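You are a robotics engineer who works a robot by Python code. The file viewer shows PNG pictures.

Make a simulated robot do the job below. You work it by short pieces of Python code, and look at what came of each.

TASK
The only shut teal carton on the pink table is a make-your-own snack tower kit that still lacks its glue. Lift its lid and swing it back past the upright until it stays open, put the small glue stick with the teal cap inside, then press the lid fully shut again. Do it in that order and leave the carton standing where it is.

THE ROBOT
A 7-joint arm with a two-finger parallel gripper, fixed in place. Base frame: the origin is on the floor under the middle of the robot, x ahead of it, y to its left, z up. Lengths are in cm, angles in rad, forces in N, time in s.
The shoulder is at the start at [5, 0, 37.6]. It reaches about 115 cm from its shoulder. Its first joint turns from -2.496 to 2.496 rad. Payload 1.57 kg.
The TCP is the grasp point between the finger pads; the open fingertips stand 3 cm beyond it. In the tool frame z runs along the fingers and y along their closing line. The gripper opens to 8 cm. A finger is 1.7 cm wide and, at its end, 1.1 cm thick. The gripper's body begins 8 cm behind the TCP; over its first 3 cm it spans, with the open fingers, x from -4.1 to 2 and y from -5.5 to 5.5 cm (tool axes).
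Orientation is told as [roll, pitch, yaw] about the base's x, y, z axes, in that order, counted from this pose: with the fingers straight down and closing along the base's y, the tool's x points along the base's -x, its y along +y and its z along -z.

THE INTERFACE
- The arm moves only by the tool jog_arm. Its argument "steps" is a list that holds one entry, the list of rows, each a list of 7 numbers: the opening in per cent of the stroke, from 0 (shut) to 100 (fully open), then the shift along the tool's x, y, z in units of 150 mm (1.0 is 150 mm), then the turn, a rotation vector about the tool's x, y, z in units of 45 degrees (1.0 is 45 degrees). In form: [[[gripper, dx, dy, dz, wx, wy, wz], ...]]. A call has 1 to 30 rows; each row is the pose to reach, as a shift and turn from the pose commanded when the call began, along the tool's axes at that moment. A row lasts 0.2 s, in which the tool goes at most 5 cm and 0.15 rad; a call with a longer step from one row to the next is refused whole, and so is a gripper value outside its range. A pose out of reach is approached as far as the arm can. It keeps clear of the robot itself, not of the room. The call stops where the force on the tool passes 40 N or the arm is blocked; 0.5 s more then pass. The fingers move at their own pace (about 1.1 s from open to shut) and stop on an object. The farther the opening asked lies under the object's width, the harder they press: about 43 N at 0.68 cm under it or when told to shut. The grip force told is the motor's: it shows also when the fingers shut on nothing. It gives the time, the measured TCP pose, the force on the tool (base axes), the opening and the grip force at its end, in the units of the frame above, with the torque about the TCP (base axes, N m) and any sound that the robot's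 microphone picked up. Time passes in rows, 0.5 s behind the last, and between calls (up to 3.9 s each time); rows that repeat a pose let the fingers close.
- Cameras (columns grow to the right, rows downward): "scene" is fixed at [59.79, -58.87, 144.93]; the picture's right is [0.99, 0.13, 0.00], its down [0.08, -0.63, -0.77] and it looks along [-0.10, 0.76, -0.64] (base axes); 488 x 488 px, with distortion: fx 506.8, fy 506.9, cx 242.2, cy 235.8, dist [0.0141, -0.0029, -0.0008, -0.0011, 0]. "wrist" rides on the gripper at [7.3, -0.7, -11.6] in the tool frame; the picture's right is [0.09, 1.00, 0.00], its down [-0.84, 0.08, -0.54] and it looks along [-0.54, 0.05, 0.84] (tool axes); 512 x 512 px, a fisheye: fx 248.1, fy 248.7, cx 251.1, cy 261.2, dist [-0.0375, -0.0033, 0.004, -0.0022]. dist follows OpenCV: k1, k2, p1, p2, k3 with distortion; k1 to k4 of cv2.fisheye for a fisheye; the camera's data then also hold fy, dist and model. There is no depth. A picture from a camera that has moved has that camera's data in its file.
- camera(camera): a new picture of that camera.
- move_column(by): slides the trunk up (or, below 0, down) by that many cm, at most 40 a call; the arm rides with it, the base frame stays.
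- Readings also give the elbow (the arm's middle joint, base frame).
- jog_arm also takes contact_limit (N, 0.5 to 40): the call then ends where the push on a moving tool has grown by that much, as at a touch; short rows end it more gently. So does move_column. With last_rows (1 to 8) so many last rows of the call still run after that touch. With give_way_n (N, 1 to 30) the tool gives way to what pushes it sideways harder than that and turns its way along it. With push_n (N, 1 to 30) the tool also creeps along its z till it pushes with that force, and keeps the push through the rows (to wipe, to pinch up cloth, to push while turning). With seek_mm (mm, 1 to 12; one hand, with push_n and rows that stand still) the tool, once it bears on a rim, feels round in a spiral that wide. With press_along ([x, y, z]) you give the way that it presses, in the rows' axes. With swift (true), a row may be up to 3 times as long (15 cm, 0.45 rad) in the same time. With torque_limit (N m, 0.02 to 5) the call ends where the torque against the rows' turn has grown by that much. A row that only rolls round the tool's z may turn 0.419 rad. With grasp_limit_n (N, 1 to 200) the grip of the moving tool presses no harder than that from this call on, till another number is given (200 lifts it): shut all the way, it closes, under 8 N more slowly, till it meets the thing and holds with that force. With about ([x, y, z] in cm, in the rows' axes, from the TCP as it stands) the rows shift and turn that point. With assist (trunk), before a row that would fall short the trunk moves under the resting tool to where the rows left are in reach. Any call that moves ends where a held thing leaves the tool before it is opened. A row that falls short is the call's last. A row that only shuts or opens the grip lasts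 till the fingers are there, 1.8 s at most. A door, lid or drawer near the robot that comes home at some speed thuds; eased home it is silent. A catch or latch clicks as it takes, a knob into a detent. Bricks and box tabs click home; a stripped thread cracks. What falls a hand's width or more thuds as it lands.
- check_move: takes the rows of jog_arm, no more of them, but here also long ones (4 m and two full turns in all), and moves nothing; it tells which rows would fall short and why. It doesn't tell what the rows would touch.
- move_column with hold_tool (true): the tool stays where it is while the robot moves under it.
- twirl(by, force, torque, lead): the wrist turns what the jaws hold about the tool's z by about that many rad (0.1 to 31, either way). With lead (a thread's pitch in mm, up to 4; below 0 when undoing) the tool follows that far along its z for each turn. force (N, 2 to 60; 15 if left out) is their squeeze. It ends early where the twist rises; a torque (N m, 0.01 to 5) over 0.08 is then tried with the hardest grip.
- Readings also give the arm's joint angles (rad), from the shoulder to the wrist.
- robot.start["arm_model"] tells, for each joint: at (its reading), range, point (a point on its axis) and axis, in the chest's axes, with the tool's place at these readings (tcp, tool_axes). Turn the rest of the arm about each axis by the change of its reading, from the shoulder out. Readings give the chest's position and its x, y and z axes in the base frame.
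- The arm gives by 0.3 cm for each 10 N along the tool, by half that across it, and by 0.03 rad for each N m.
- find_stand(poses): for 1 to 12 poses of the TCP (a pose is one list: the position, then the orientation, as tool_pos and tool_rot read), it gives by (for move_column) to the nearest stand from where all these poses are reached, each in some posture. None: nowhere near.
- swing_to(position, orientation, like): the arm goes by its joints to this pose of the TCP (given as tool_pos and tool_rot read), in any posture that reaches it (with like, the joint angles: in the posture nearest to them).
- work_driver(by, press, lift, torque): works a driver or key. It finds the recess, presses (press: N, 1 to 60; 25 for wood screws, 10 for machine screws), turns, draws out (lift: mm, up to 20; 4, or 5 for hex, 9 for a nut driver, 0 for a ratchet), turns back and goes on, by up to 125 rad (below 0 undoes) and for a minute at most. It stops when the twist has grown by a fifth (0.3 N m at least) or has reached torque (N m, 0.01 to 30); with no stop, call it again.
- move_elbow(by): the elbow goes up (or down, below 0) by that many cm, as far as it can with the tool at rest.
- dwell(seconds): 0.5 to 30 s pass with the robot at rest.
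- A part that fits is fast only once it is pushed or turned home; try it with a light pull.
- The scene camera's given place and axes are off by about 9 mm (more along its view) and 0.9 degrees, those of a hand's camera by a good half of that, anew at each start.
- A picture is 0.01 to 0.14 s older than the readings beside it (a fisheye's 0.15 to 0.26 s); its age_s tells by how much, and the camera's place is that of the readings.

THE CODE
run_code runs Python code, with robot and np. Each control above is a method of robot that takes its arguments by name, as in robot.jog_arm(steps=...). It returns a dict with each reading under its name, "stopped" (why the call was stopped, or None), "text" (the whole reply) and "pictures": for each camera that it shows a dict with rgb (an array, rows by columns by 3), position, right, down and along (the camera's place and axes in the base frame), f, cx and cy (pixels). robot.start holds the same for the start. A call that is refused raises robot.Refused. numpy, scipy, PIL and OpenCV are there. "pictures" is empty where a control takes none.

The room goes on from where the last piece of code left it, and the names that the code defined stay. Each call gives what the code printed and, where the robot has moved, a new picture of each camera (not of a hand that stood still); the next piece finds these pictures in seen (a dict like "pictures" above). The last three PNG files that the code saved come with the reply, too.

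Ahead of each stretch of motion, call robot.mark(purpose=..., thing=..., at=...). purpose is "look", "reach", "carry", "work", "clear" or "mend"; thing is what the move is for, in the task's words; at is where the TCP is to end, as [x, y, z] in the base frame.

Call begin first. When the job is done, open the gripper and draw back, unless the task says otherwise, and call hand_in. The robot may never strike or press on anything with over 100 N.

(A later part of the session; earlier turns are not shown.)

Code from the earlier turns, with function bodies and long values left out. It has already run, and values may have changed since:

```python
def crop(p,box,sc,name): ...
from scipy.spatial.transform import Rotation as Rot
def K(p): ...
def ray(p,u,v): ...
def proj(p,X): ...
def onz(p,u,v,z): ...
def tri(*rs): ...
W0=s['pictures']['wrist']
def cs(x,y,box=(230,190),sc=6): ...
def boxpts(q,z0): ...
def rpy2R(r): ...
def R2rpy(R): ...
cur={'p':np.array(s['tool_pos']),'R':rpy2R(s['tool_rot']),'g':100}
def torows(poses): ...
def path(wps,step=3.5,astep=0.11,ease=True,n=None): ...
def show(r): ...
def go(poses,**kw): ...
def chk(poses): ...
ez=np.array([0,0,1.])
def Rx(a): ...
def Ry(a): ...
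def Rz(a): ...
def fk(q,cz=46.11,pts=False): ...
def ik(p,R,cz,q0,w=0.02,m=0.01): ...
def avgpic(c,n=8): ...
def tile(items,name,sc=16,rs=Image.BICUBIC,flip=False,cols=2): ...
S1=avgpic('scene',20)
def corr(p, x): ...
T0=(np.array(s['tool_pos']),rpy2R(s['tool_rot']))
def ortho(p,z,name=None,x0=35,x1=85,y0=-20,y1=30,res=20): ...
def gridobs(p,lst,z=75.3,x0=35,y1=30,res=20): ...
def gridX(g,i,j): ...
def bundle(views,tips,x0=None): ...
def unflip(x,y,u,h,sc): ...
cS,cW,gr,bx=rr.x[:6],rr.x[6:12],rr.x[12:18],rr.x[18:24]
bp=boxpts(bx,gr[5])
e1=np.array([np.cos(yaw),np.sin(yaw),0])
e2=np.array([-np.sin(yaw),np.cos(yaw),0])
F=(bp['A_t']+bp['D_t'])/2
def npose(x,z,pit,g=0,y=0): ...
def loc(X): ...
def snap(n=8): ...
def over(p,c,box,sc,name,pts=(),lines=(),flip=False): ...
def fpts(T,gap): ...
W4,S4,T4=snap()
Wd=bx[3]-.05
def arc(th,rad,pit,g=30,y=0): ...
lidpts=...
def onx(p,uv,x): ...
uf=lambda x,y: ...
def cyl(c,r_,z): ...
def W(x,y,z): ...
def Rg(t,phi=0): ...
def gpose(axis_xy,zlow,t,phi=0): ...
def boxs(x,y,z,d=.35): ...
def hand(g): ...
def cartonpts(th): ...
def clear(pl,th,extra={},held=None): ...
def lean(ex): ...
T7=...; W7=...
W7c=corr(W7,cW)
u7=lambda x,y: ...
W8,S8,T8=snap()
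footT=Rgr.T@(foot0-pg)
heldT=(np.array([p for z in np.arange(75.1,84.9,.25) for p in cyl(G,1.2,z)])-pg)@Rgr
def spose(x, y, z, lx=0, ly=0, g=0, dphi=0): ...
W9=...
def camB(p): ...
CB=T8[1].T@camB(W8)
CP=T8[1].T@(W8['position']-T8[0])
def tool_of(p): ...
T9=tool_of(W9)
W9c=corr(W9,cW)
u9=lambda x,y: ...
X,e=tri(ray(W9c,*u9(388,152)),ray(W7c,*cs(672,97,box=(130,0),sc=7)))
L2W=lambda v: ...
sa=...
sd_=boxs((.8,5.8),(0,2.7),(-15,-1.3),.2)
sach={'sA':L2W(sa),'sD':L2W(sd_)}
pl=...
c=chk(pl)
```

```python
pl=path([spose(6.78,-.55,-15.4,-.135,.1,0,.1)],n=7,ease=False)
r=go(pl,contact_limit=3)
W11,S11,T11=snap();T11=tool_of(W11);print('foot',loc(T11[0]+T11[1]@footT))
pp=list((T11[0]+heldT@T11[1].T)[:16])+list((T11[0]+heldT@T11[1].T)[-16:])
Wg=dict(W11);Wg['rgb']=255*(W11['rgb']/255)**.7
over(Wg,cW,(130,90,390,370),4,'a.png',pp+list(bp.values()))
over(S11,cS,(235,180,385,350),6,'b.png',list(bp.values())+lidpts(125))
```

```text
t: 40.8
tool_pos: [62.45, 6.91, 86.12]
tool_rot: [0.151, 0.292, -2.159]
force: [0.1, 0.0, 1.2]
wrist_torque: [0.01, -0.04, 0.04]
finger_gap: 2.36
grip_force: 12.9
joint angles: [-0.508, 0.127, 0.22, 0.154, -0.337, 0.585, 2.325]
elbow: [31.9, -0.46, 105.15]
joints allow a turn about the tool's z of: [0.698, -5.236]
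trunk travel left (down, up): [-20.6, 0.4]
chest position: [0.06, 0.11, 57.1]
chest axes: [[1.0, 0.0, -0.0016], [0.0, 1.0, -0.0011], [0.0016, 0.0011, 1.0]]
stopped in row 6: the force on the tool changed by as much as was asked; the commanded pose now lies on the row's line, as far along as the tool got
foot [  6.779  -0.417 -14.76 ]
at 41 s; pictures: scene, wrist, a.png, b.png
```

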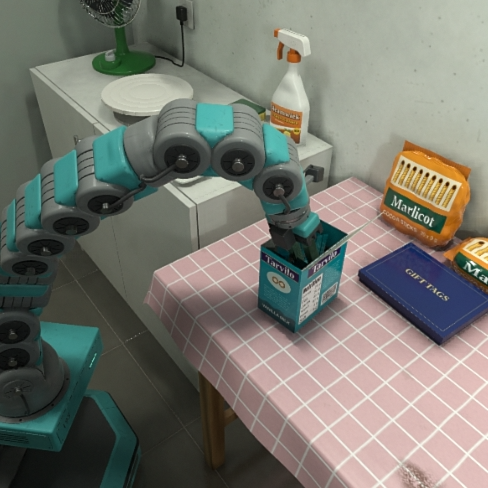

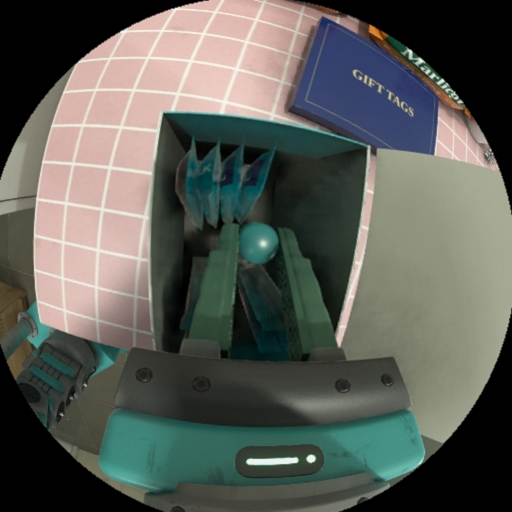

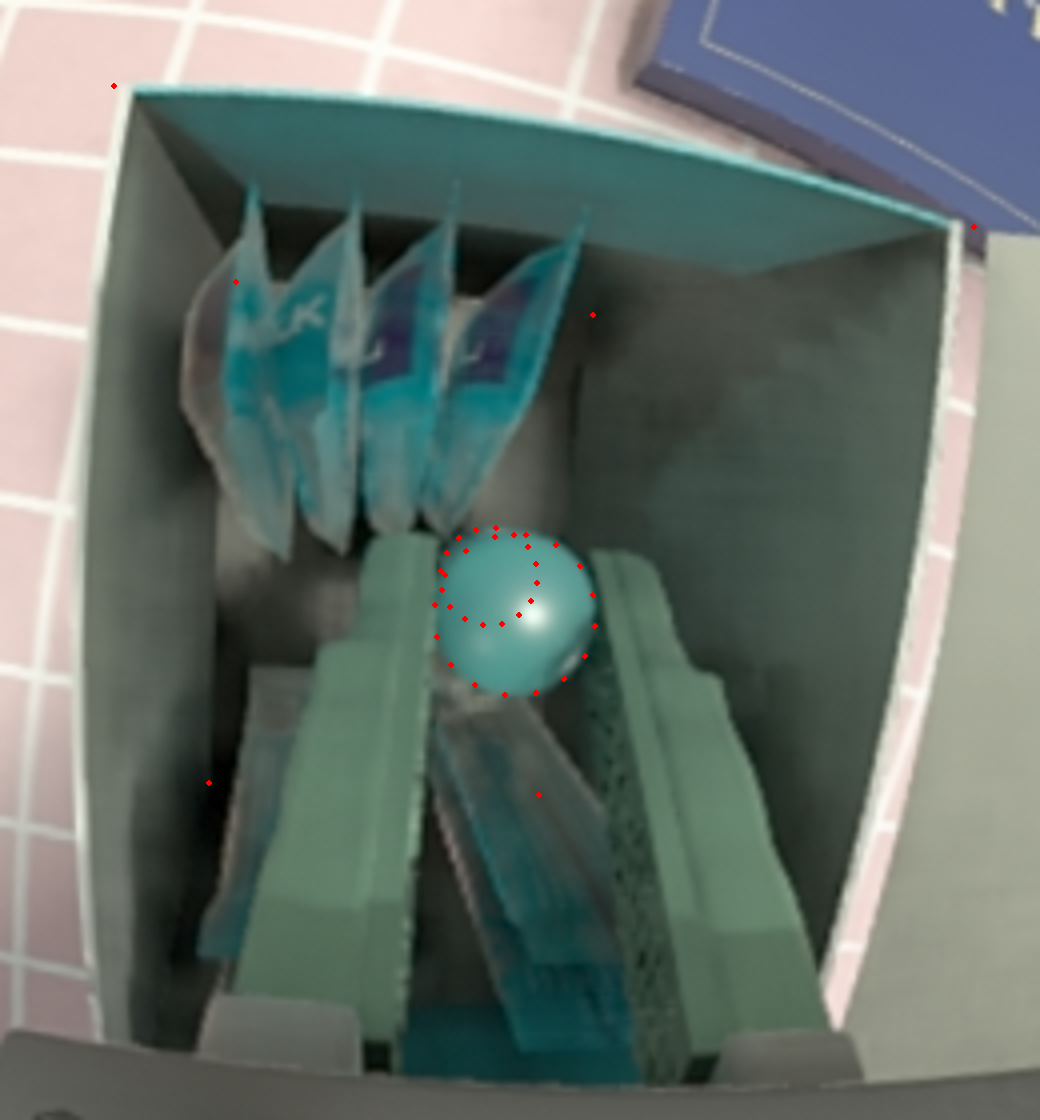

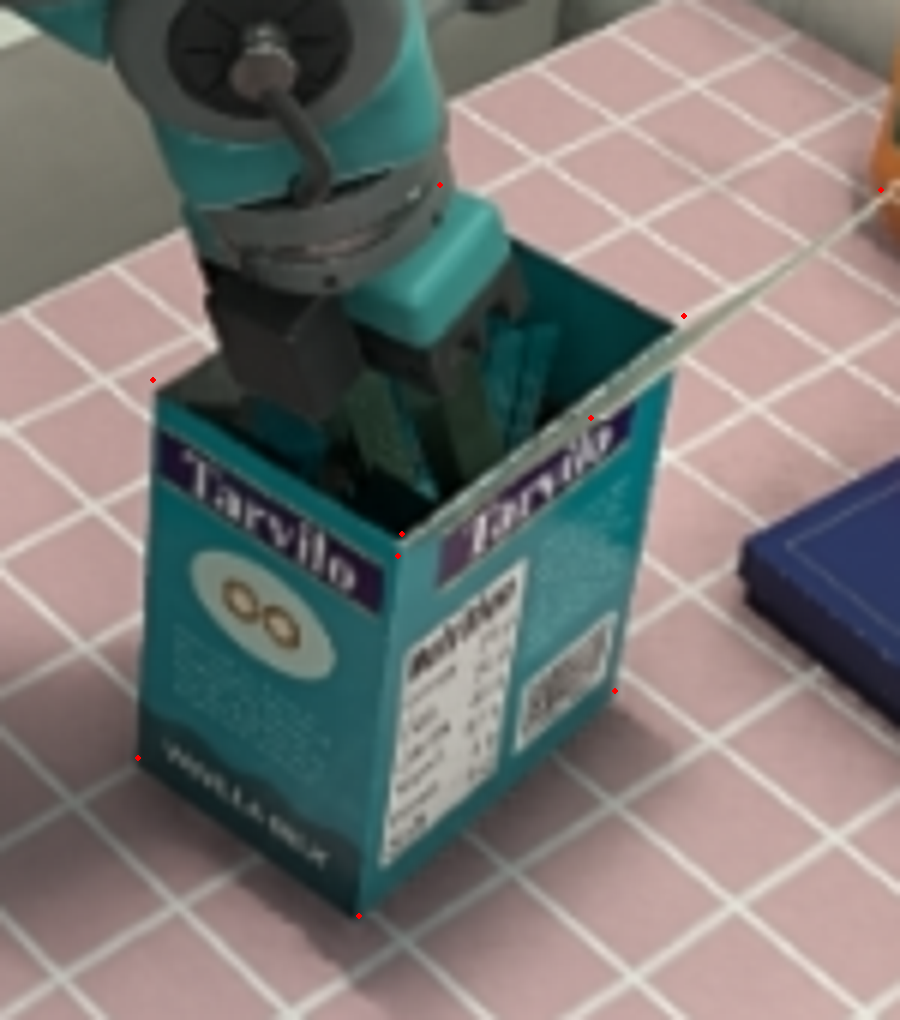

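```python
cur['p'],cur['R']=(T11[0]+np.array(r['tool_pos']))/2,T11[1]
p0,Rr=cur['p'].copy(),cur['R'].copy()
cur['g']=39
pl=[(p0,Rr,39)]+path([spose(6.8,-.25,-12,-.15,.09,39,.1),spose(6.6,.1,-8,-.17,.02,39,.1),spose(6.6,.6,-4.5,-.19,-.07,39,.08)],step=1.6)
clear(pl,125,sach)
c=chk(pl)
if 'would fall short' not in c['text']:
    robot.mark(purpose='clear',thing='small glue stick in the carton',at=[float(x) for x in pl[-1][0]])
    r=go(pl)
    W12,S12,T12=snap();T12=tool_of(W12);print(T12[0]-cur['p'],Rot.from_matrix(T12[1]@cur['R'].T).as_rotvec())
    Wg=dict(W12);Wg['rgb']=255*(W12['rgb']/255)**.7
    over(Wg,cW,(160,130,360,340),5,'a.png',list(bp.values()))
    over(S12,cS,(235,180,385,350),6,'b.png',list(bp.values())+lidpts(125))
```

```text
[ 5.3 -0.2 -4.5] 39 {'fing-box': 0.5, 'fing-lid': 1.1, 'fing-sA': 0.5, 'fing-sD': 0.5, 'body-box': 1.4, 'body-lid': 0.7, 'body-sA': 4.1, 'body-sD': 6.0, 'cam-box': 6.1, 'cam-lid': 6.7, 'cam-sA': 8.6, 'cam-sD': 7.5}
[ 5.3 -0.2 -3.6] 39 {'fing-box': 0.5, 'fing-lid': 0.9, 'fing-sA': 0.8, 'fing-sD': 0.7, 'body-box': 2.3, 'body-lid': 1.3, 'body-sA': 4.9, 'body-sD': 6.7, 'cam-box': 7.0, 'cam-lid': 7.3, 'cam-sA': 9.4, 'cam-sD': 8.4}
[ 5.3 -0.1 -2.4] 39 {'fing-box': 0.5, 'fing-lid': 0.8, 'fing-sA': 1.2, 'fing-sD': 0.9, 'body-box': 3.4, 'body-lid': 1.9, 'body-sA': 6.0, 'body-sD': 7.7, 'cam-box': 8.2, 'cam-lid': 8.0, 'cam-sA': 10.5, 'cam-sD': 9.6}
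[ 5.2 -0.2 -1. ] 39 {'fing-box': 0.5, 'fing-lid': 0.6, 'fing-sA': 1.6, 'fing-sD': 1.2, 'body-box': 4.7, 'body-lid': 2.7, 'body-sA': 7.3, 'body-sD': 8.9, 'cam-box': 9.6, 'cam-lid': 8.9, 'cam-sA': 11.8, 'cam-sD': 11.0}
[ 5.1 -0.3  0.5] 39 {'fing-box': 0.7, 'fing-lid': 1.0, 'fing-sA': 2.1, 'fing-sD': 1.6, 'body-box': 6.0, 'body-lid': 3.7, 'body-sA': 8.6, 'body-sD': 10.4, 'cam-box': 11.0, 'cam-lid': 9.9, 'cam-sA': 13.1, 'cam-sD': 12.5}
[ 4.9 -0.5  2. ] 39 {'fing-box': 0.9, 'fing-lid': 0.9, 'fing-sA': 2.5, 'fing-sD': 2.0, 'body-box': 7.3, 'body-lid': 4.7, 'body-sA': 9.9, 'body-sD': 11.8, 'cam-box': 12.5, 'cam-lid': 11.0, 'cam-sA': 14.4, 'cam-sD': 14.0}
[ 4.8 -0.6  3.4] 39 {'fing-box': 1.3, 'fing-lid': 1.2, 'fing-sA': 3.1, 'fing-sD': 2.7, 'body-box': 8.4, 'body-lid': 5.6, 'body-sA': 11.1, 'body-sD': 13.2, 'cam-box': 13.8, 'cam-lid': 12.0, 'cam-sA': 15.7, 'cam-sD': 15.5}
[ 4.7 -0.8  4.6] 39 {'fing-box': 2.4, 'fing-lid': 1.9, 'fing-sA': 3.8, 'fing-sD': 3.7, 'body-box': 9.4, 'body-lid': 6.4, 'body-sA': 12.1, 'body-sD': 14.3, 'cam-box': 15.0, 'cam-lid': 12.8, 'cam-sA': 16.8, 'cam-sD': 16.8}
[ 4.7 -0.9  5.5] 39 {'fing-box': 3.3, 'fing-lid': 2.5, 'fing-sA': 4.6, 'fing-sD': 4.6, 'body-box': 10.1, 'body-lid': 7.0, 'body-sA': 12.8, 'body-sD': 15.2, 'cam-box': 15.9, 'cam-lid': 13.5, 'cam-sA': 17.6, 'cam-sD': 17.7}
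every row is in reach
t: 43.3
tool_pos: [61.73, 6.81, 96.1]
tool_rot: [0.205, 0.467, -2.145]
force: [-0.7, 0.7, -0.3]
wrist_torque: [0.01, -0.04, -0.01]
finger_gap: 3.18
grip_force: 0.0
joint angles: [-0.538, 0.133, 0.215, 0.065, -0.265, 0.642, 2.297]
elbow: [29.84, -0.55, 107.2]
joints allow a turn about the tool's z of: [0.698, -5.236]
trunk travel left (down, up): [-20.6, 0.4]
chest position: [0.06, 0.11, 57.1]
chest axes: [[1.0, 0.0, -0.0016], [0.0, 1.0, -0.0011], [0.0016, 0.0011, 1.0]]
[ 0.167  0.149 -0.108] [ 0.002  0.004 -0.001]
at 43 s; pictures: scene, wrist, a.png, b.png
```

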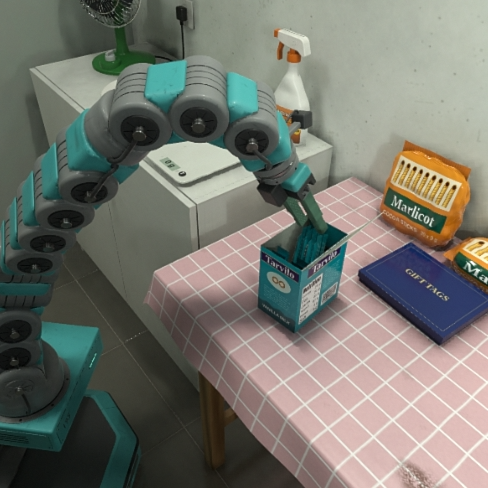

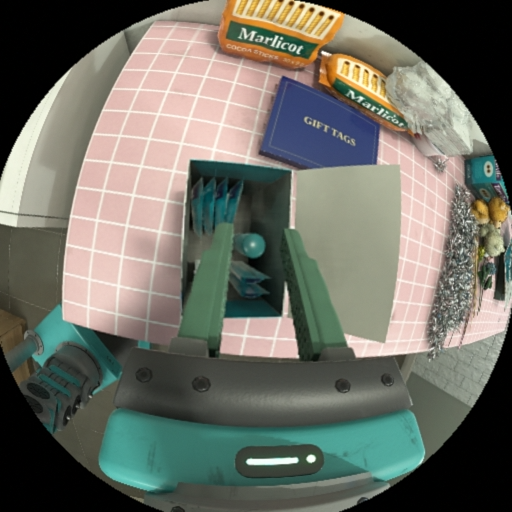

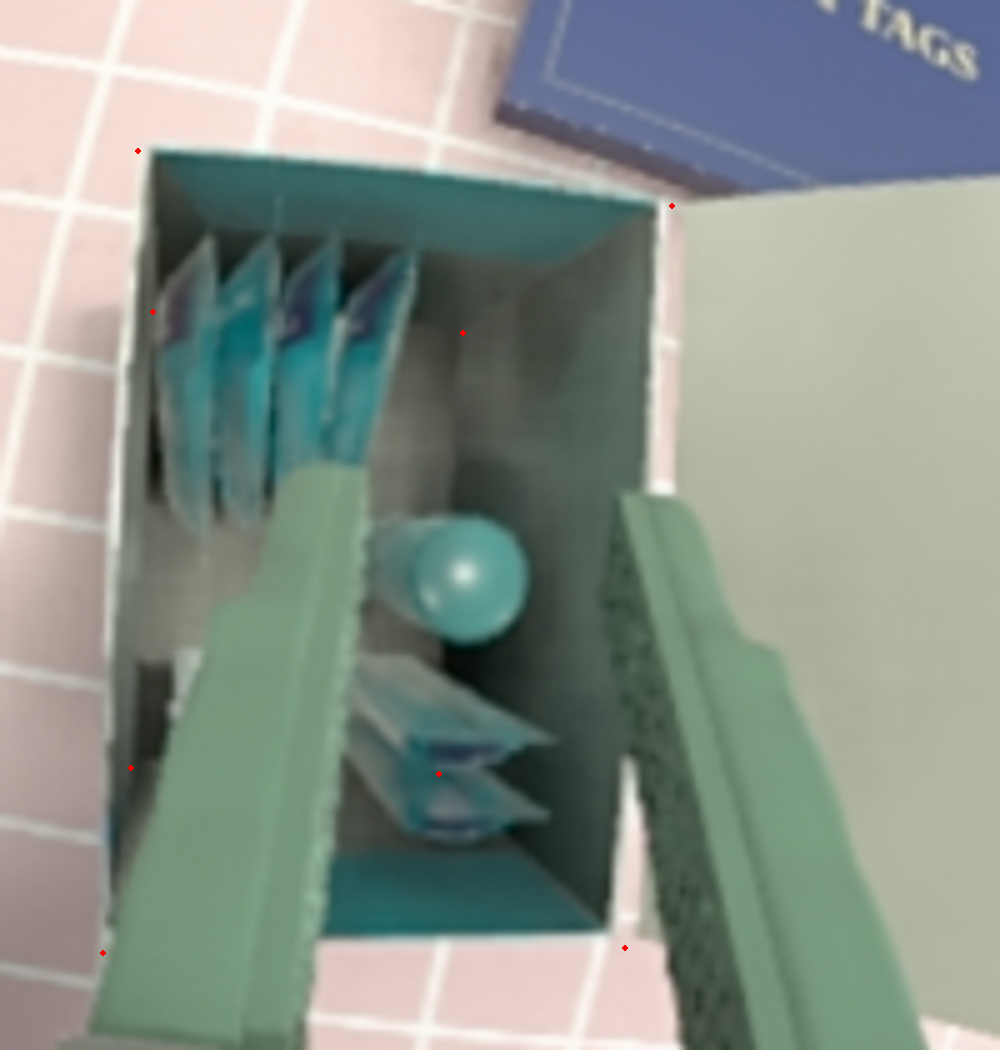

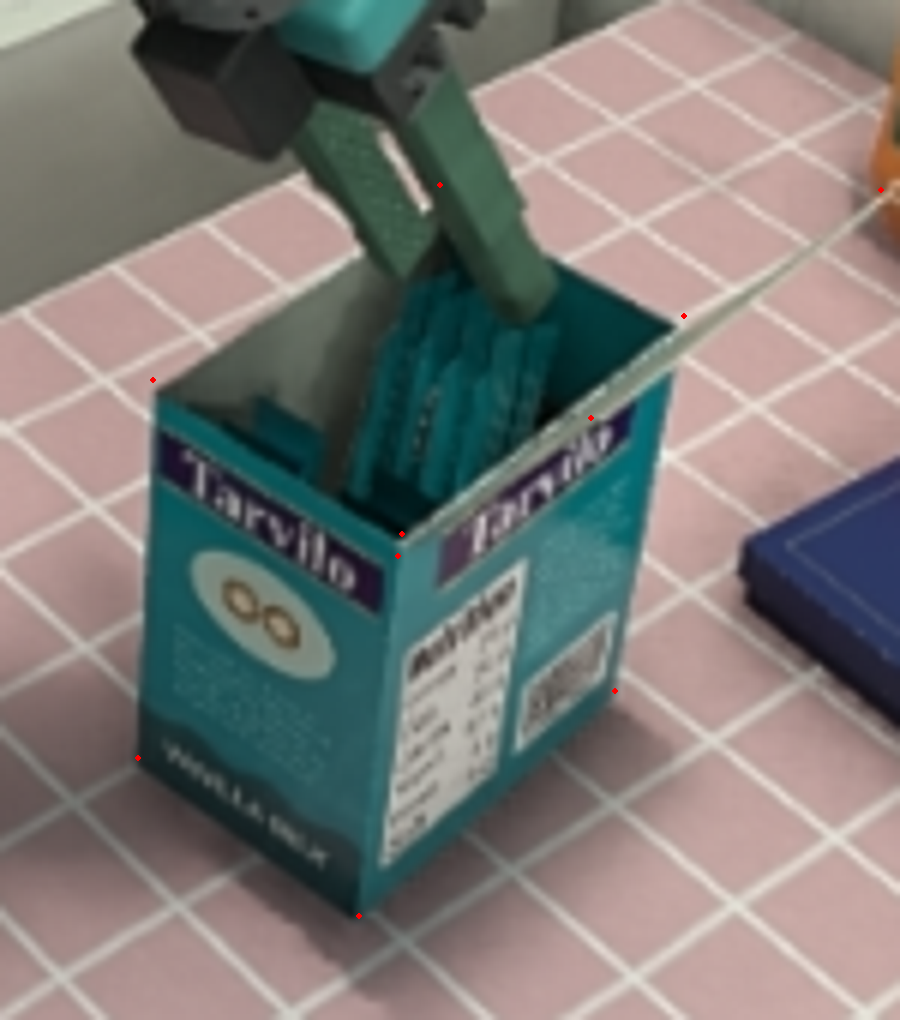

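```python
W12c=corr(W12,cW);print('cap',loc(onz(W12c,*cs(471,578,box=(160,130),sc=5),84.9)))
print('lid corners',proj(W12c,lidpts(125)),proj(W12c,lidpts(128)))
def Rc(t,lam): return Rot.from_rotvec(-lam*e2).as_matrix()@Rg(t,0)
def tipT(g): return np.array([-.75,-(g*.04+1.0),3.])
def cpose(x,z,t,lam,g=20,y=0): R=Rc(t,lam);return (W(x,y,z)-R@tipT(g),R,g)
qn=np.array(r['joint angles'])
for t in(.65,.75,.85,.95):
    for lam in(.05,.15,.25):
        o=[]
        for x,z in((9,8.6),(14.5,8.6),(15,5.2),(9,7.5)):
            p,R,g=cpose(x,z,t,lam);q,e,ea=ik(p,R,57.1,qn);o.append((round(q[5],2),round(e,2)))
        print(t,lam,np.array(o).tolist())
print(loc(cur['p']+cur['R']@tipT(39)))
def lidmax(pose):
    p,R,g=pose;P=np.vstack(list(hand(g).values()))@R.T+p-F;x=Wd-P@e1;z=P[:,2];y=P@e2
    rad_=np.hypot(x,z);m=(rad_<9.05)&(abs(y)<6.4)
    if not m.any():return None
    a=np.degrees(np.arctan2(z[m],x[m]));i=a.argmin();return round(a[i],1),round(rad_[m][i],1),round(y[m][i],1)
```

```text
cap [ 7.121 -0.345 -5.627]
lid corners [[381.009 343.772]
 [395.649 164.76 ]] [[382.169 341.692]
 [396.463 166.756]]
0.65 0.05 [[0.67, 1.31], [0.67, 2.49], [0.67, 1.66], [0.67, 1.03]]
0.65 0.15 [[0.67, 0.8], [0.67, 1.92], [0.67, 1.08], [0.67, 0.52]]
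0.65 0.25 [[0.67, 0.25], [0.67, 1.31], [0.67, 0.46], [0.67, 0.0]]
0.75 0.05 [[0.67, 0.59], [0.67, 1.8], [0.67, 1.0], [0.67, 0.32]]
0.75 0.15 [[0.67, 0.12], [0.66, 1.26], [0.67, 0.45], [0.67, 0.0]]
0.75 0.25 [[0.66, 0.0], [0.66, 0.67], [0.66, 0.0], [0.63, 0.0]]
0.85 0.05 [[0.67, 0.0], [0.66, 1.07], [0.67, 0.3], [0.67, 0.0]]
0.85 0.15 [[0.65, 0.0], [0.65, 0.57], [0.65, 0.0], [0.63, 0.0]]
0.85 0.25 [[0.6, 0.0], [0.65, 0.04], [0.61, 0.0], [0.58, 0.0]]
0.95 0.05 [[0.64, 0.0], [0.65, 0.34], [0.64, 0.0], [0.62, 0.0]]
0.95 0.15 [[0.6, 0.0], [0.64, 0.0], [0.62, 0.0], [0.58, 0.0]]
0.95 0.25 [[0.55, 0.0], [0.62, 0.0], [0.58, 0.0], [0.52, 0.0]]
[ 2.721 -0.155  2.063]
at 43 s; pictures: none, as the robot has not moved
```

```python
pl=path([cpose(6.5,7.6,.78,.22,28,.3),cpose(11.3,8.7,.92,.22,20,.6),cpose(14.8,8.1,.97,.19,20,.8),cpose(15.1,5.5,.97,.12,20,.8)],step=1.8)
clear(pl,125)
c=chk(pl)
if 'would fall short' not in c['text']:
    robot.mark(purpose='reach',thing='back of the open carton lid',at=[float(x) for x in pl[-1][0]])
    r=go(pl)
    W13,S13,T13=snap();T13=tool_of(W13);print(T13[0]-cur['p'],loc(T13[0]+T13[1]@tipT(20)))
    over(S13,cS,(235,180,405,350),6,'b.png',list(bp.values())+lidpts(125))
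```

```text
[ 5.  -1.   6.7] 37 {'fing-box': 4.4, 'fing-lid': 3.0, 'body-box': 10.9, 'body-lid': 7.3, 'cam-box': 17.0, 'cam-lid': 14.1}
[ 5.5 -1.1  8. ] 35 {'fing-box': 5.7, 'fing-lid': 3.4, 'body-box': 11.7, 'body-lid': 7.7, 'cam-box': 18.2, 'cam-lid': 14.7}
[ 6.3 -1.2  9.3] 32 {'fing-box': 6.9, 'fing-lid': 3.6, 'body-box': 12.4, 'body-lid': 8.0, 'cam-box': 19.4, 'cam-lid': 15.2}
[ 7.3 -1.2 10.3] 30 {'fing-box': 7.7, 'fing-lid': 3.5, 'body-box': 12.8, 'body-lid': 8.2, 'cam-box': 20.1, 'cam-lid': 15.4}
[ 8.6 -1.3 10.9] 27 {'fing-box': 8.1, 'fing-lid': 3.0, 'body-box': 12.8, 'body-lid': 8.0, 'cam-box': 20.4, 'cam-lid': 15.1}
[10.2 -1.3 11.2] 24 {'fing-box': 8.4, 'fing-lid': 2.1, 'body-box': 12.8, 'body-lid': 7.7, 'cam-box': 20.5, 'cam-lid': 14.6}
[12.1 -1.3 11.4] 21 {'fing-box': 8.9, 'fing-lid': 1.9, 'body-box': 12.6, 'body-lid': 7.2, 'cam-box': 20.5, 'cam-lid': 14.1}
[13.9 -1.3 11.4] 20 {'fing-box': 9.4, 'fing-lid': 1.5, 'body-box': 12.4, 'body-lid': 6.6, 'cam-box': 20.3, 'cam-lid': 13.5}
[15.6 -1.3 11. ] 20 {'fing-box': 10.0, 'fing-lid': 0.9, 'body-box': 12.0, 'body-lid': 5.9, 'cam-box': 20.0, 'cam-lid': 12.7}
[16.3 -1.3 10.5] 20 {'fing-box': 9.9, 'fing-lid': 0.9, 'body-box': 11.5, 'body-lid': 5.4, 'cam-box': 19.6, 'cam-lid': 12.0}
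[16.5 -1.3  9.3] 20 {'fing-box': 9.1, 'fing-lid': 0.9, 'body-box': 10.7, 'body-lid': 4.6, 'cam-box': 18.6, 'cam-lid': 10.9}
[16.6 -1.3  8. ] 20 {'fing-box': 8.3, 'fing-lid': 0.3, 'body-box': 9.7, 'body-lid': 4.0, 'cam-box': 17.6, 'cam-lid': 9.7}
every row is in reach
t: 46.1
tool_pos: [71.0, -0.83, 98.47]
tool_rot: [0.206, 0.966, -2.042]
force: [0.6, 0.1, -0.2]
wrist_torque: [0.01, 0.02, -0.02]
finger_gap: 1.6
grip_force: 0.0
joint angles: [-0.049, 0.216, 0.215, 0.044, 0.539, 0.586, 2.093]
elbow: [35.98, -11.95, 102.07]
joints allow a turn about the tool's z of: [0.873, -5.061]
trunk travel left (down, up): [-20.6, 0.4]
chest position: [0.08, 0.06, 57.15]
chest axes: [[1.0, 0.0, -0.002], [0.0, 1.0, -0.0003], [0.002, 0.0003, 1.0]]
[ 0.241 -0.148 -0.12 ] [15.374  0.839  5.395]
at 46 s; pictures: scene, wrist, b.png
```

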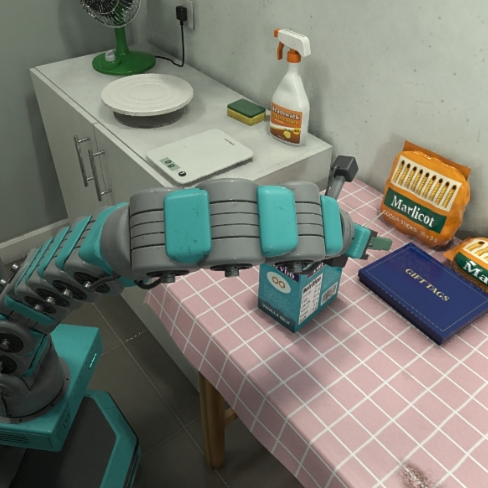

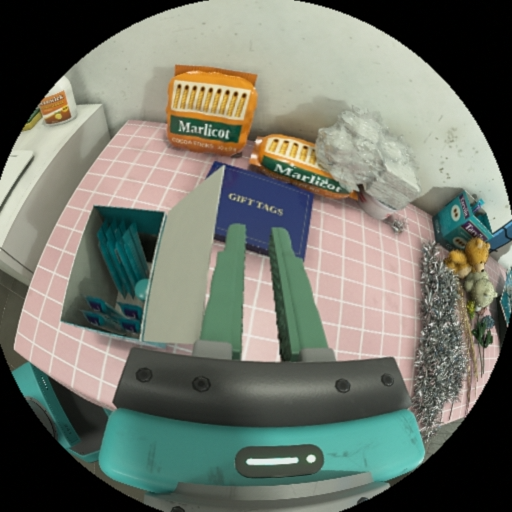

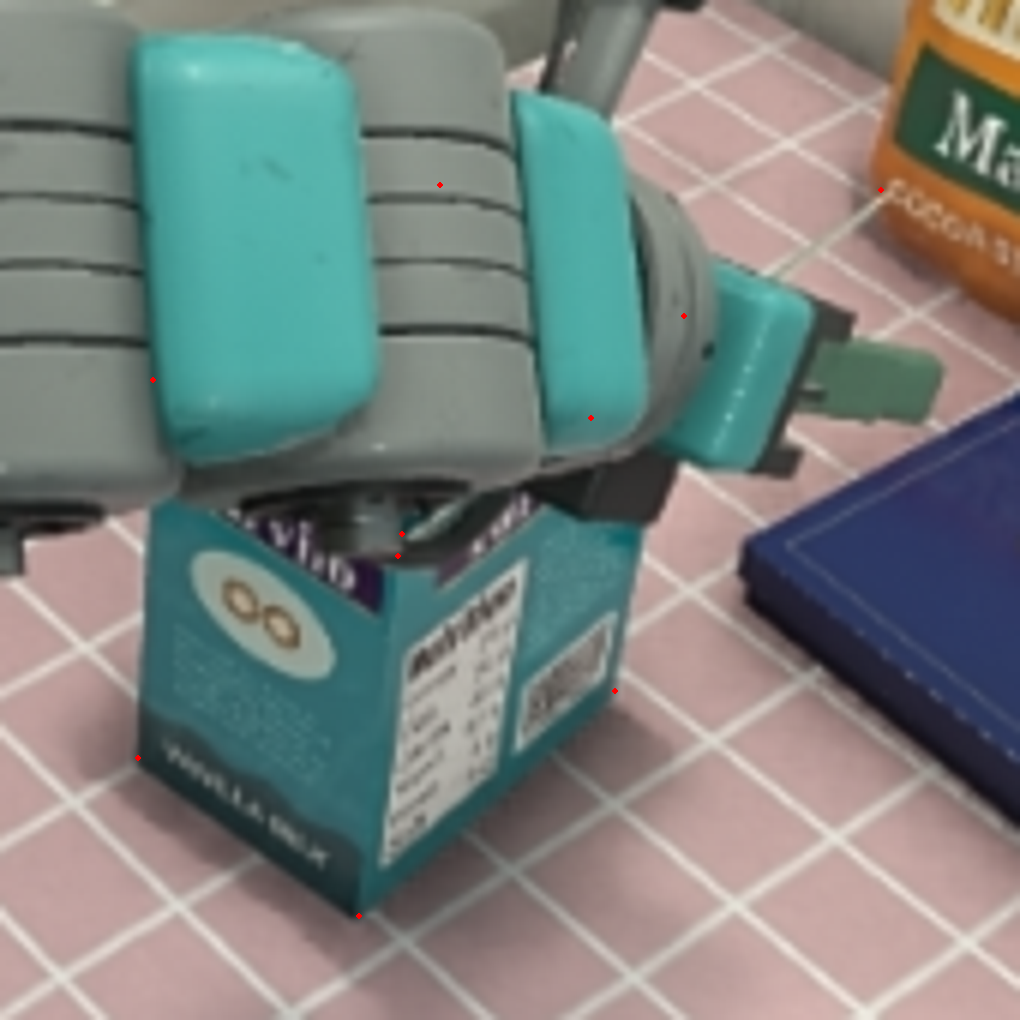

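```python
cur['p']=cur['p']+np.array([.15,-.03,-.1])
pl=[]
for th,d in((124,1.85),(119,1.8),(112,1.7),(104,1.6),(95,1.5),(85,1.4)):
    t=np.radians(th);pl.append(cpose(Wd-9.05*np.cos(t)+d*.12+.25,9.05*np.sin(t)-d,.97,.12,20,.8))
for th,tt in((76,.95),(66,.93),(56,.9),(46,.87),(36,.84),(27,.81),(19,.78),(12,.76),(7,.75)):
    t=np.radians(th);pl.append(cpose(Wd-7.6*np.cos(t),7.6*np.sin(t),tt,.12,20,.8*th/85))
for q_ in pl:print(loc(q_[0]+q_[1]@tipT(20)),lidmax(q_))
clear(pl[-2:],None)
c=chk(pl)
if 'would fall short' not in c['text']:
    robot.mark(purpose='work',thing='lid of the teal carton (swing it shut and press it)',at=[float(x) for x in cpose(1.2,0,.75,.12)[0]])
    r=go(pl)
    W14,S14,T14=snap();T14=tool_of(W14);print(T14[0]-cur['p'],loc(T14[0]+T14[1]@tipT(20)))
    over(W14,cW,(150,110,410,370),4,'a.png',list(bp.values()))
    over(S14,cS,(235,180,405,350),6,'b.png',list(bp.values()))
```

```text
[14.352  0.8    5.653] (np.float64(121.6), np.float64(9.0), np.float64(-2.7))
[13.673  0.8    6.115] (np.float64(116.7), np.float64(9.0), np.float64(-1.9))
[12.664  0.8    6.691] (np.float64(110.4), np.float64(8.9), np.float64(-2.1))
[11.451  0.8    7.181] (np.float64(102.0), np.float64(9.0), np.float64(-2.1))
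[10.038  0.8    7.516] (np.float64(96.0), np.float64(9.0), np.float64(-0.0))
[8.449 0.8   7.616] (np.float64(85.9), np.float64(9.0), np.float64(-1.4))
[6.981 0.715 7.374] (np.float64(75.2), np.float64(7.5), np.float64(0.7))
[5.728 0.621 6.943] (np.float64(65.1), np.float64(7.6), np.float64(0.6))
[4.57  0.527 6.301] (np.float64(55.1), np.float64(7.6), np.float64(0.5))
[3.54  0.433 5.467] (np.float64(45.1), np.float64(7.6), np.float64(0.4))
[2.671 0.339 4.467] (np.float64(35.1), np.float64(7.6), np.float64(0.3))
[2.048 0.254 3.45 ] (np.float64(26.1), np.float64(7.6), np.float64(0.2))
[1.634 0.179 2.474] (np.float64(18.2), np.float64(7.7), np.float64(0.1))
[1.386 0.113 1.58 ] (np.float64(11.3), np.float64(7.7), np.float64(0.0))
[1.276 0.066 0.926] (np.float64(6.3), np.float64(7.7), np.float64(-0.0))
[ 2.9 -1.4  4.5] 20 {'fing-box': 2.1, 'body-box': 8.0, 'cam-box': 14.6}
[ 2.7 -1.4  3.8] 20 {'fing-box': 1.6, 'body-box': 7.5, 'cam-box': 14.0}
every row is in reach
t: 49.6
tool_pos: [59.61, 7.57, 94.52]
tool_rot: [0.154, 0.745, -2.111]
force: [0.3, 0.0, -0.5]
wrist_torque: [0.01, 0.0, 0.0]
finger_gap: 1.6
grip_force: 0.0
joint angles: [0.016, 0.063, 0.087, 0.25, 0.401, 0.483, 2.131]
elbow: [23.9, -5.68, 108.57]
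joints allow a turn about the tool's z of: [0.873, -5.411]
trunk travel left (down, up): [-20.6, 0.4]
chest position: [0.04, 0.09, 57.15]
chest axes: [[1.0, 0.0, -0.0011], [0.0, 1.0, -0.0008], [0.0011, 0.0008, 1.0]]
[-0.045  0.211  0.032] [1.098 0.215 0.97 ]
at 50 s; pictures: scene, wrist, a.png, b.png
```

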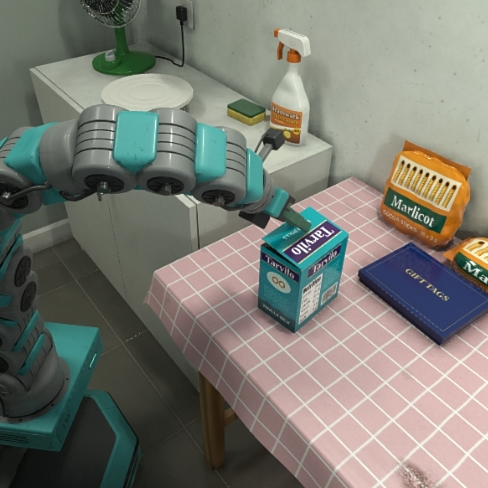

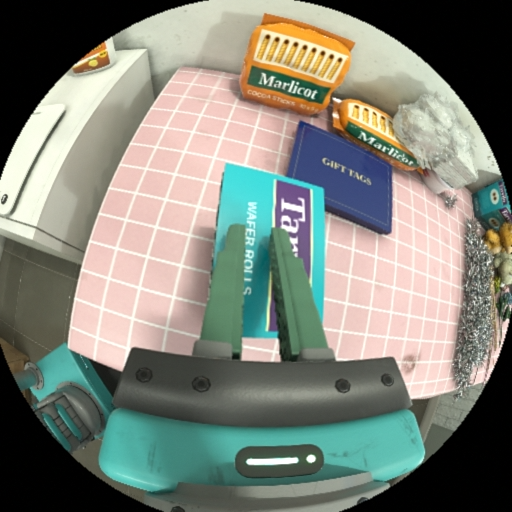

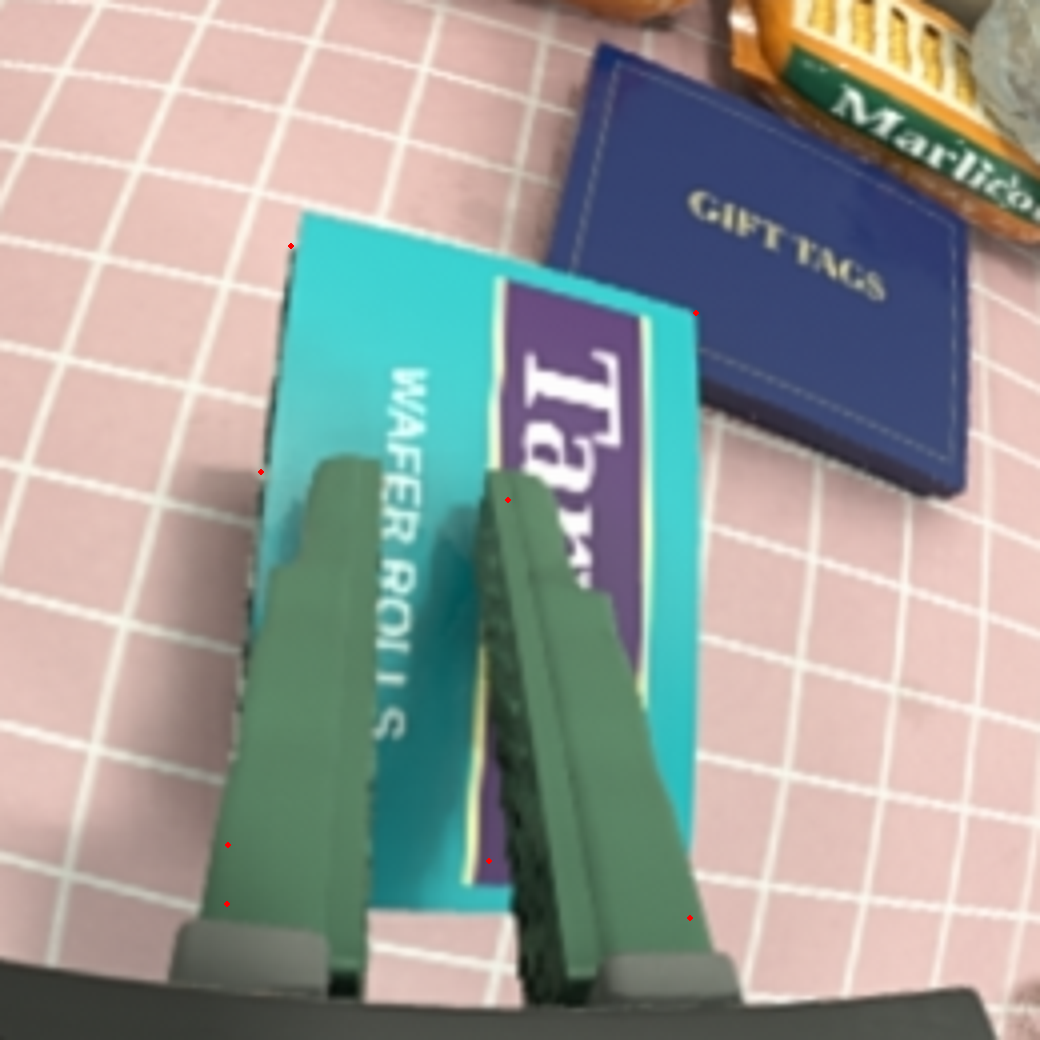

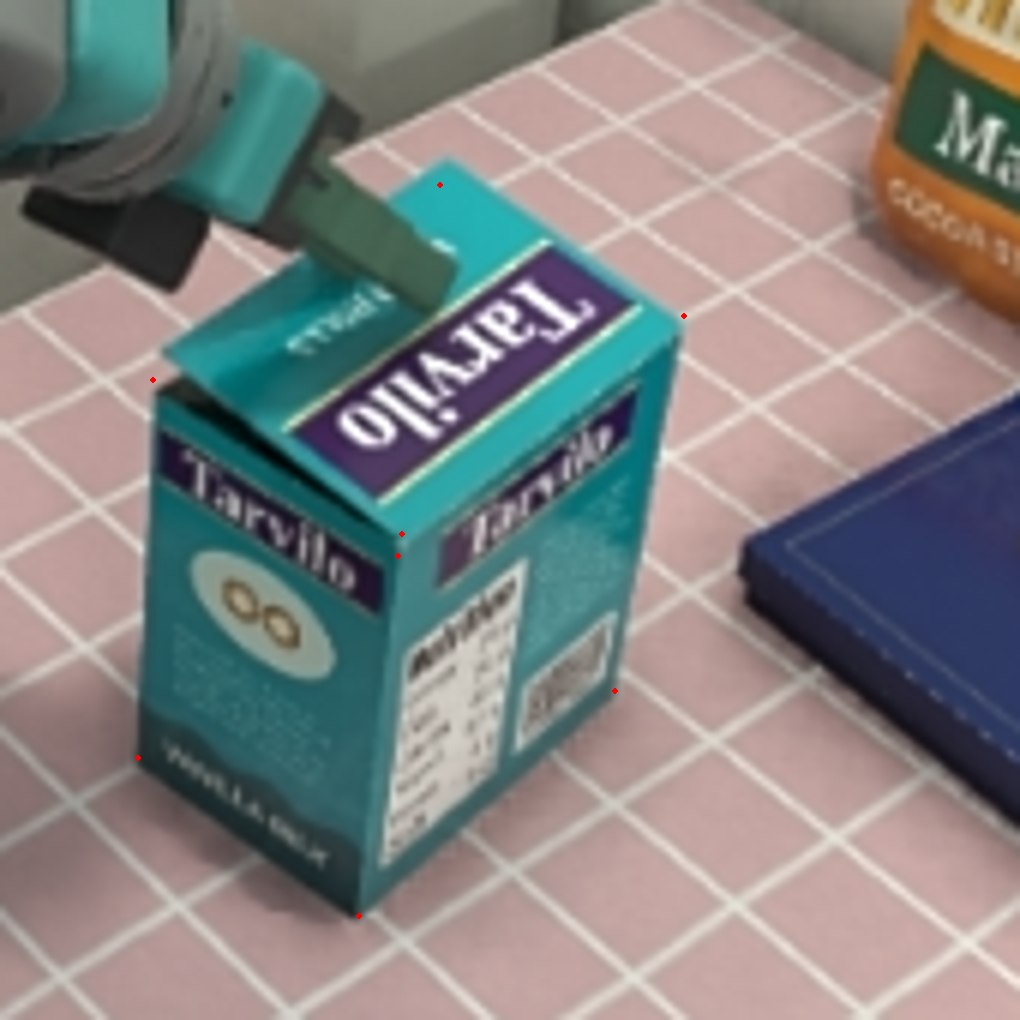

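```python
pl=[cpose(1.27,z,.75,.12,20,.06) for z in(.65,.4,.22,.08,-.04,-.15,-.25,-.35)]
r=go(pl,contact_limit=4)
W15,S15,T15=snap();T15=tool_of(W15);print(loc(T15[0]+T15[1]@tipT(20)))
over(S15,cS,(235,180,405,350),6,'b.png',list(bp.values()))
tile([(S1,(272,254),24),(S15,(272,254),24)],'a.png',sc=12)
```

```text
t: 51.4
tool_pos: [59.65, 7.42, 93.35]
tool_rot: [0.154, 0.747, -2.111]
force: [1.2, 0.7, 2.1]
wrist_torque: [0.12, 0.0, -0.02]
finger_gap: 1.6
grip_force: 0.0
joint angles: [0.016, 0.058, 0.093, 0.265, 0.398, 0.468, 2.11]
elbow: [23.96, -5.75, 108.44]
joints allow a turn about the tool's z of: [1.047, -5.411]
trunk travel left (down, up): [-20.6, 0.4]
chest position: [0.02, 0.1, 57.15]
chest axes: [[1.0, 0.0001, -0.0009], [-0.0001, 1.0, -0.0008], [0.0009, 0.0008, 1.0]]
heard: thud
[ 1.138  0.049 -0.235]
at 51 s; pictures: scene, wrist, b.png, a.png
```

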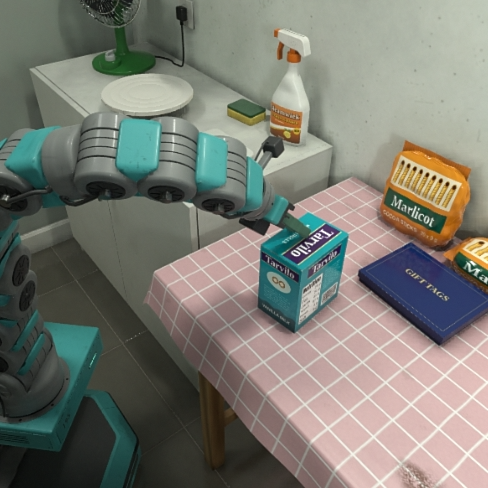

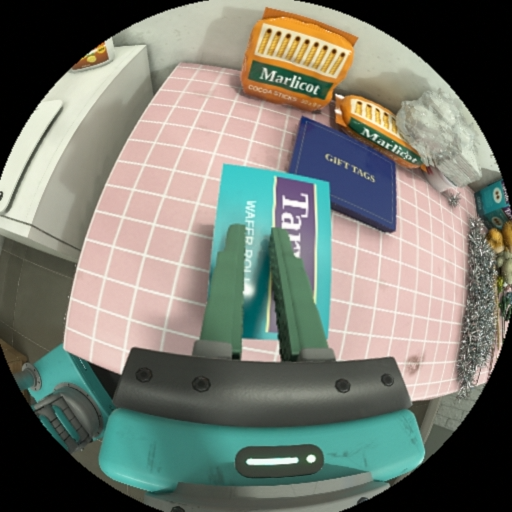

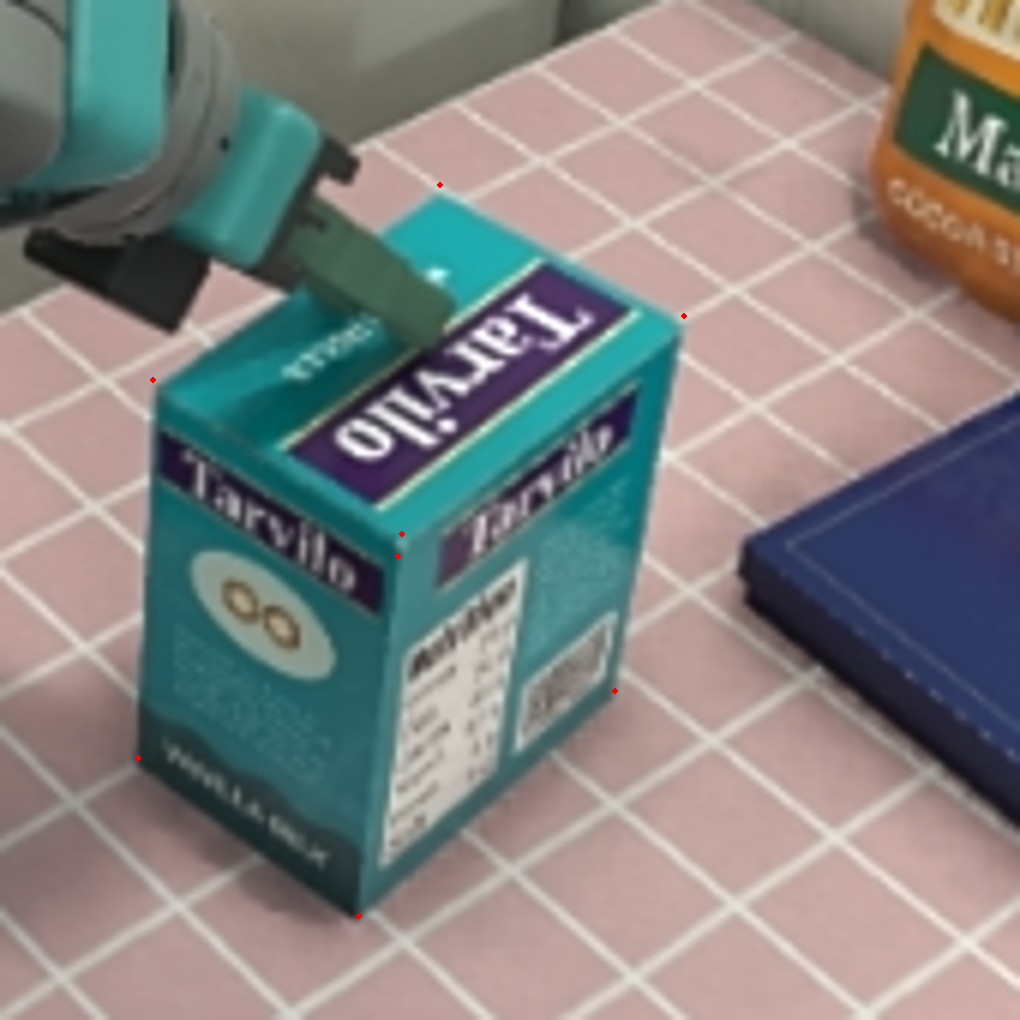

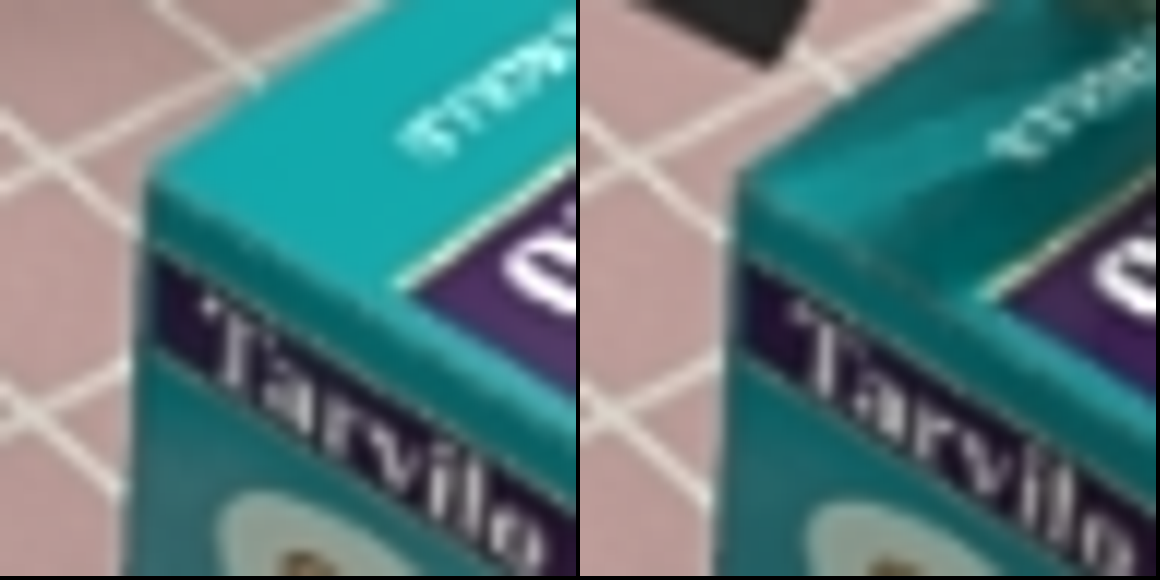

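```python
pl=path([(cur['p']+2.2*ez-.6*e2-.2*e1,cur['R'],25),(W(-4,-11,8),Rc(.75,.17),100)],step=2.0)
clear(pl,0)
c=chk(pl)
if 'would fall short' not in c['text']:
    robot.mark(purpose='clear',thing='shut teal carton',at=[float(x) for x in pl[-1][0]])
    r=go(pl)
    W16,S16,T16=snap(12)
    over(S16,cS,(235,180,405,350),6,'b.png',list(bp.values()))
    tile([(S1,(272,254),24),(S16,(272,254),24),(S1,(315,230),24),(S16,(315,230),24)],'a.png',sc=11)
    over(W16,cW,(220,90,420,290),5,'c.png',list(bp.values()))
```

```text
[ 2.7 -1.7  3.8] 22 {'fing-box': 1.4, 'fing-lid': 0.8, 'body-box': 7.6, 'body-lid': 7.5, 'cam-box': 14.0, 'cam-lid': 13.8}
[ 2.5 -2.1  4.9] 27 {'fing-box': 2.1, 'fing-lid': 1.9, 'body-box': 8.8, 'body-lid': 8.7, 'cam-box': 15.1, 'cam-lid': 14.9}
[ 2.1 -2.8  5.7] 37 {'fing-box': 2.7, 'fing-lid': 2.6, 'body-box': 9.9, 'body-lid': 9.7, 'cam-box': 15.9, 'cam-lid': 15.7}
[ 1.5 -3.8  6.4] 49 {'fing-box': 3.5, 'fing-lid': 3.3, 'body-box': 11.0, 'body-lid': 10.9, 'cam-box': 16.7, 'cam-lid': 16.5}
[ 0.6 -5.1  7. ] 61 {'fing-box': 4.3, 'fing-lid': 4.1, 'body-box': 12.4, 'body-lid': 12.2, 'cam-box': 17.5, 'cam-lid': 17.4}
[-0.5 -6.6  7.5] 73 {'fing-box': 5.4, 'fing-lid': 5.2, 'body-box': 13.8, 'body-lid': 13.6, 'cam-box': 18.4, 'cam-lid': 18.2}
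[-1.8 -8.2  7.8] 83 {'fing-box': 5.8, 'fing-lid': 5.6, 'body-box': 15.2, 'body-lid': 15.1, 'cam-box': 19.3, 'cam-lid': 19.1}
[-3.  -9.7  8. ] 93 {'fing-box': 6.3, 'fing-lid': 6.1, 'body-box': 16.5, 'body-lid': 16.4, 'cam-box': 20.1, 'cam-lid': 19.9}
[ -4. -11.   8.] 100 {'fing-box': 6.9, 'fing-lid': 6.7, 'body-box': 17.5, 'body-lid': 17.4, 'cam-box': 20.8, 'cam-lid': 20.6}
every row is in reach
t: 54.1
tool_pos: [48.53, 3.71, 98.73]
tool_rot: [0.229, 0.739, -2.057]
force: [-1.6, -0.2, 0.0]
wrist_torque: [-0.02, -0.02, 0.05]
finger_gap: 7.95
grip_force: 0.0
joint angles: [0.094, -0.026, 0.113, 0.293, 0.344, 0.51, 2.089]
elbow: [12.3, -7.11, 110.65]
joints allow a turn about the tool's z of: [1.047, -6.109]
trunk travel left (down, up): [-20.6, 0.4]
chest position: [-0.01, 0.09, 57.15]
chest axes: [[1.0, 0.0, -0.0003], [0.0, 1.0, -0.0006], [0.0003, 0.0006, 1.0]]
at 54 s; pictures: scene, wrist, b.png, a.png, c.png
```

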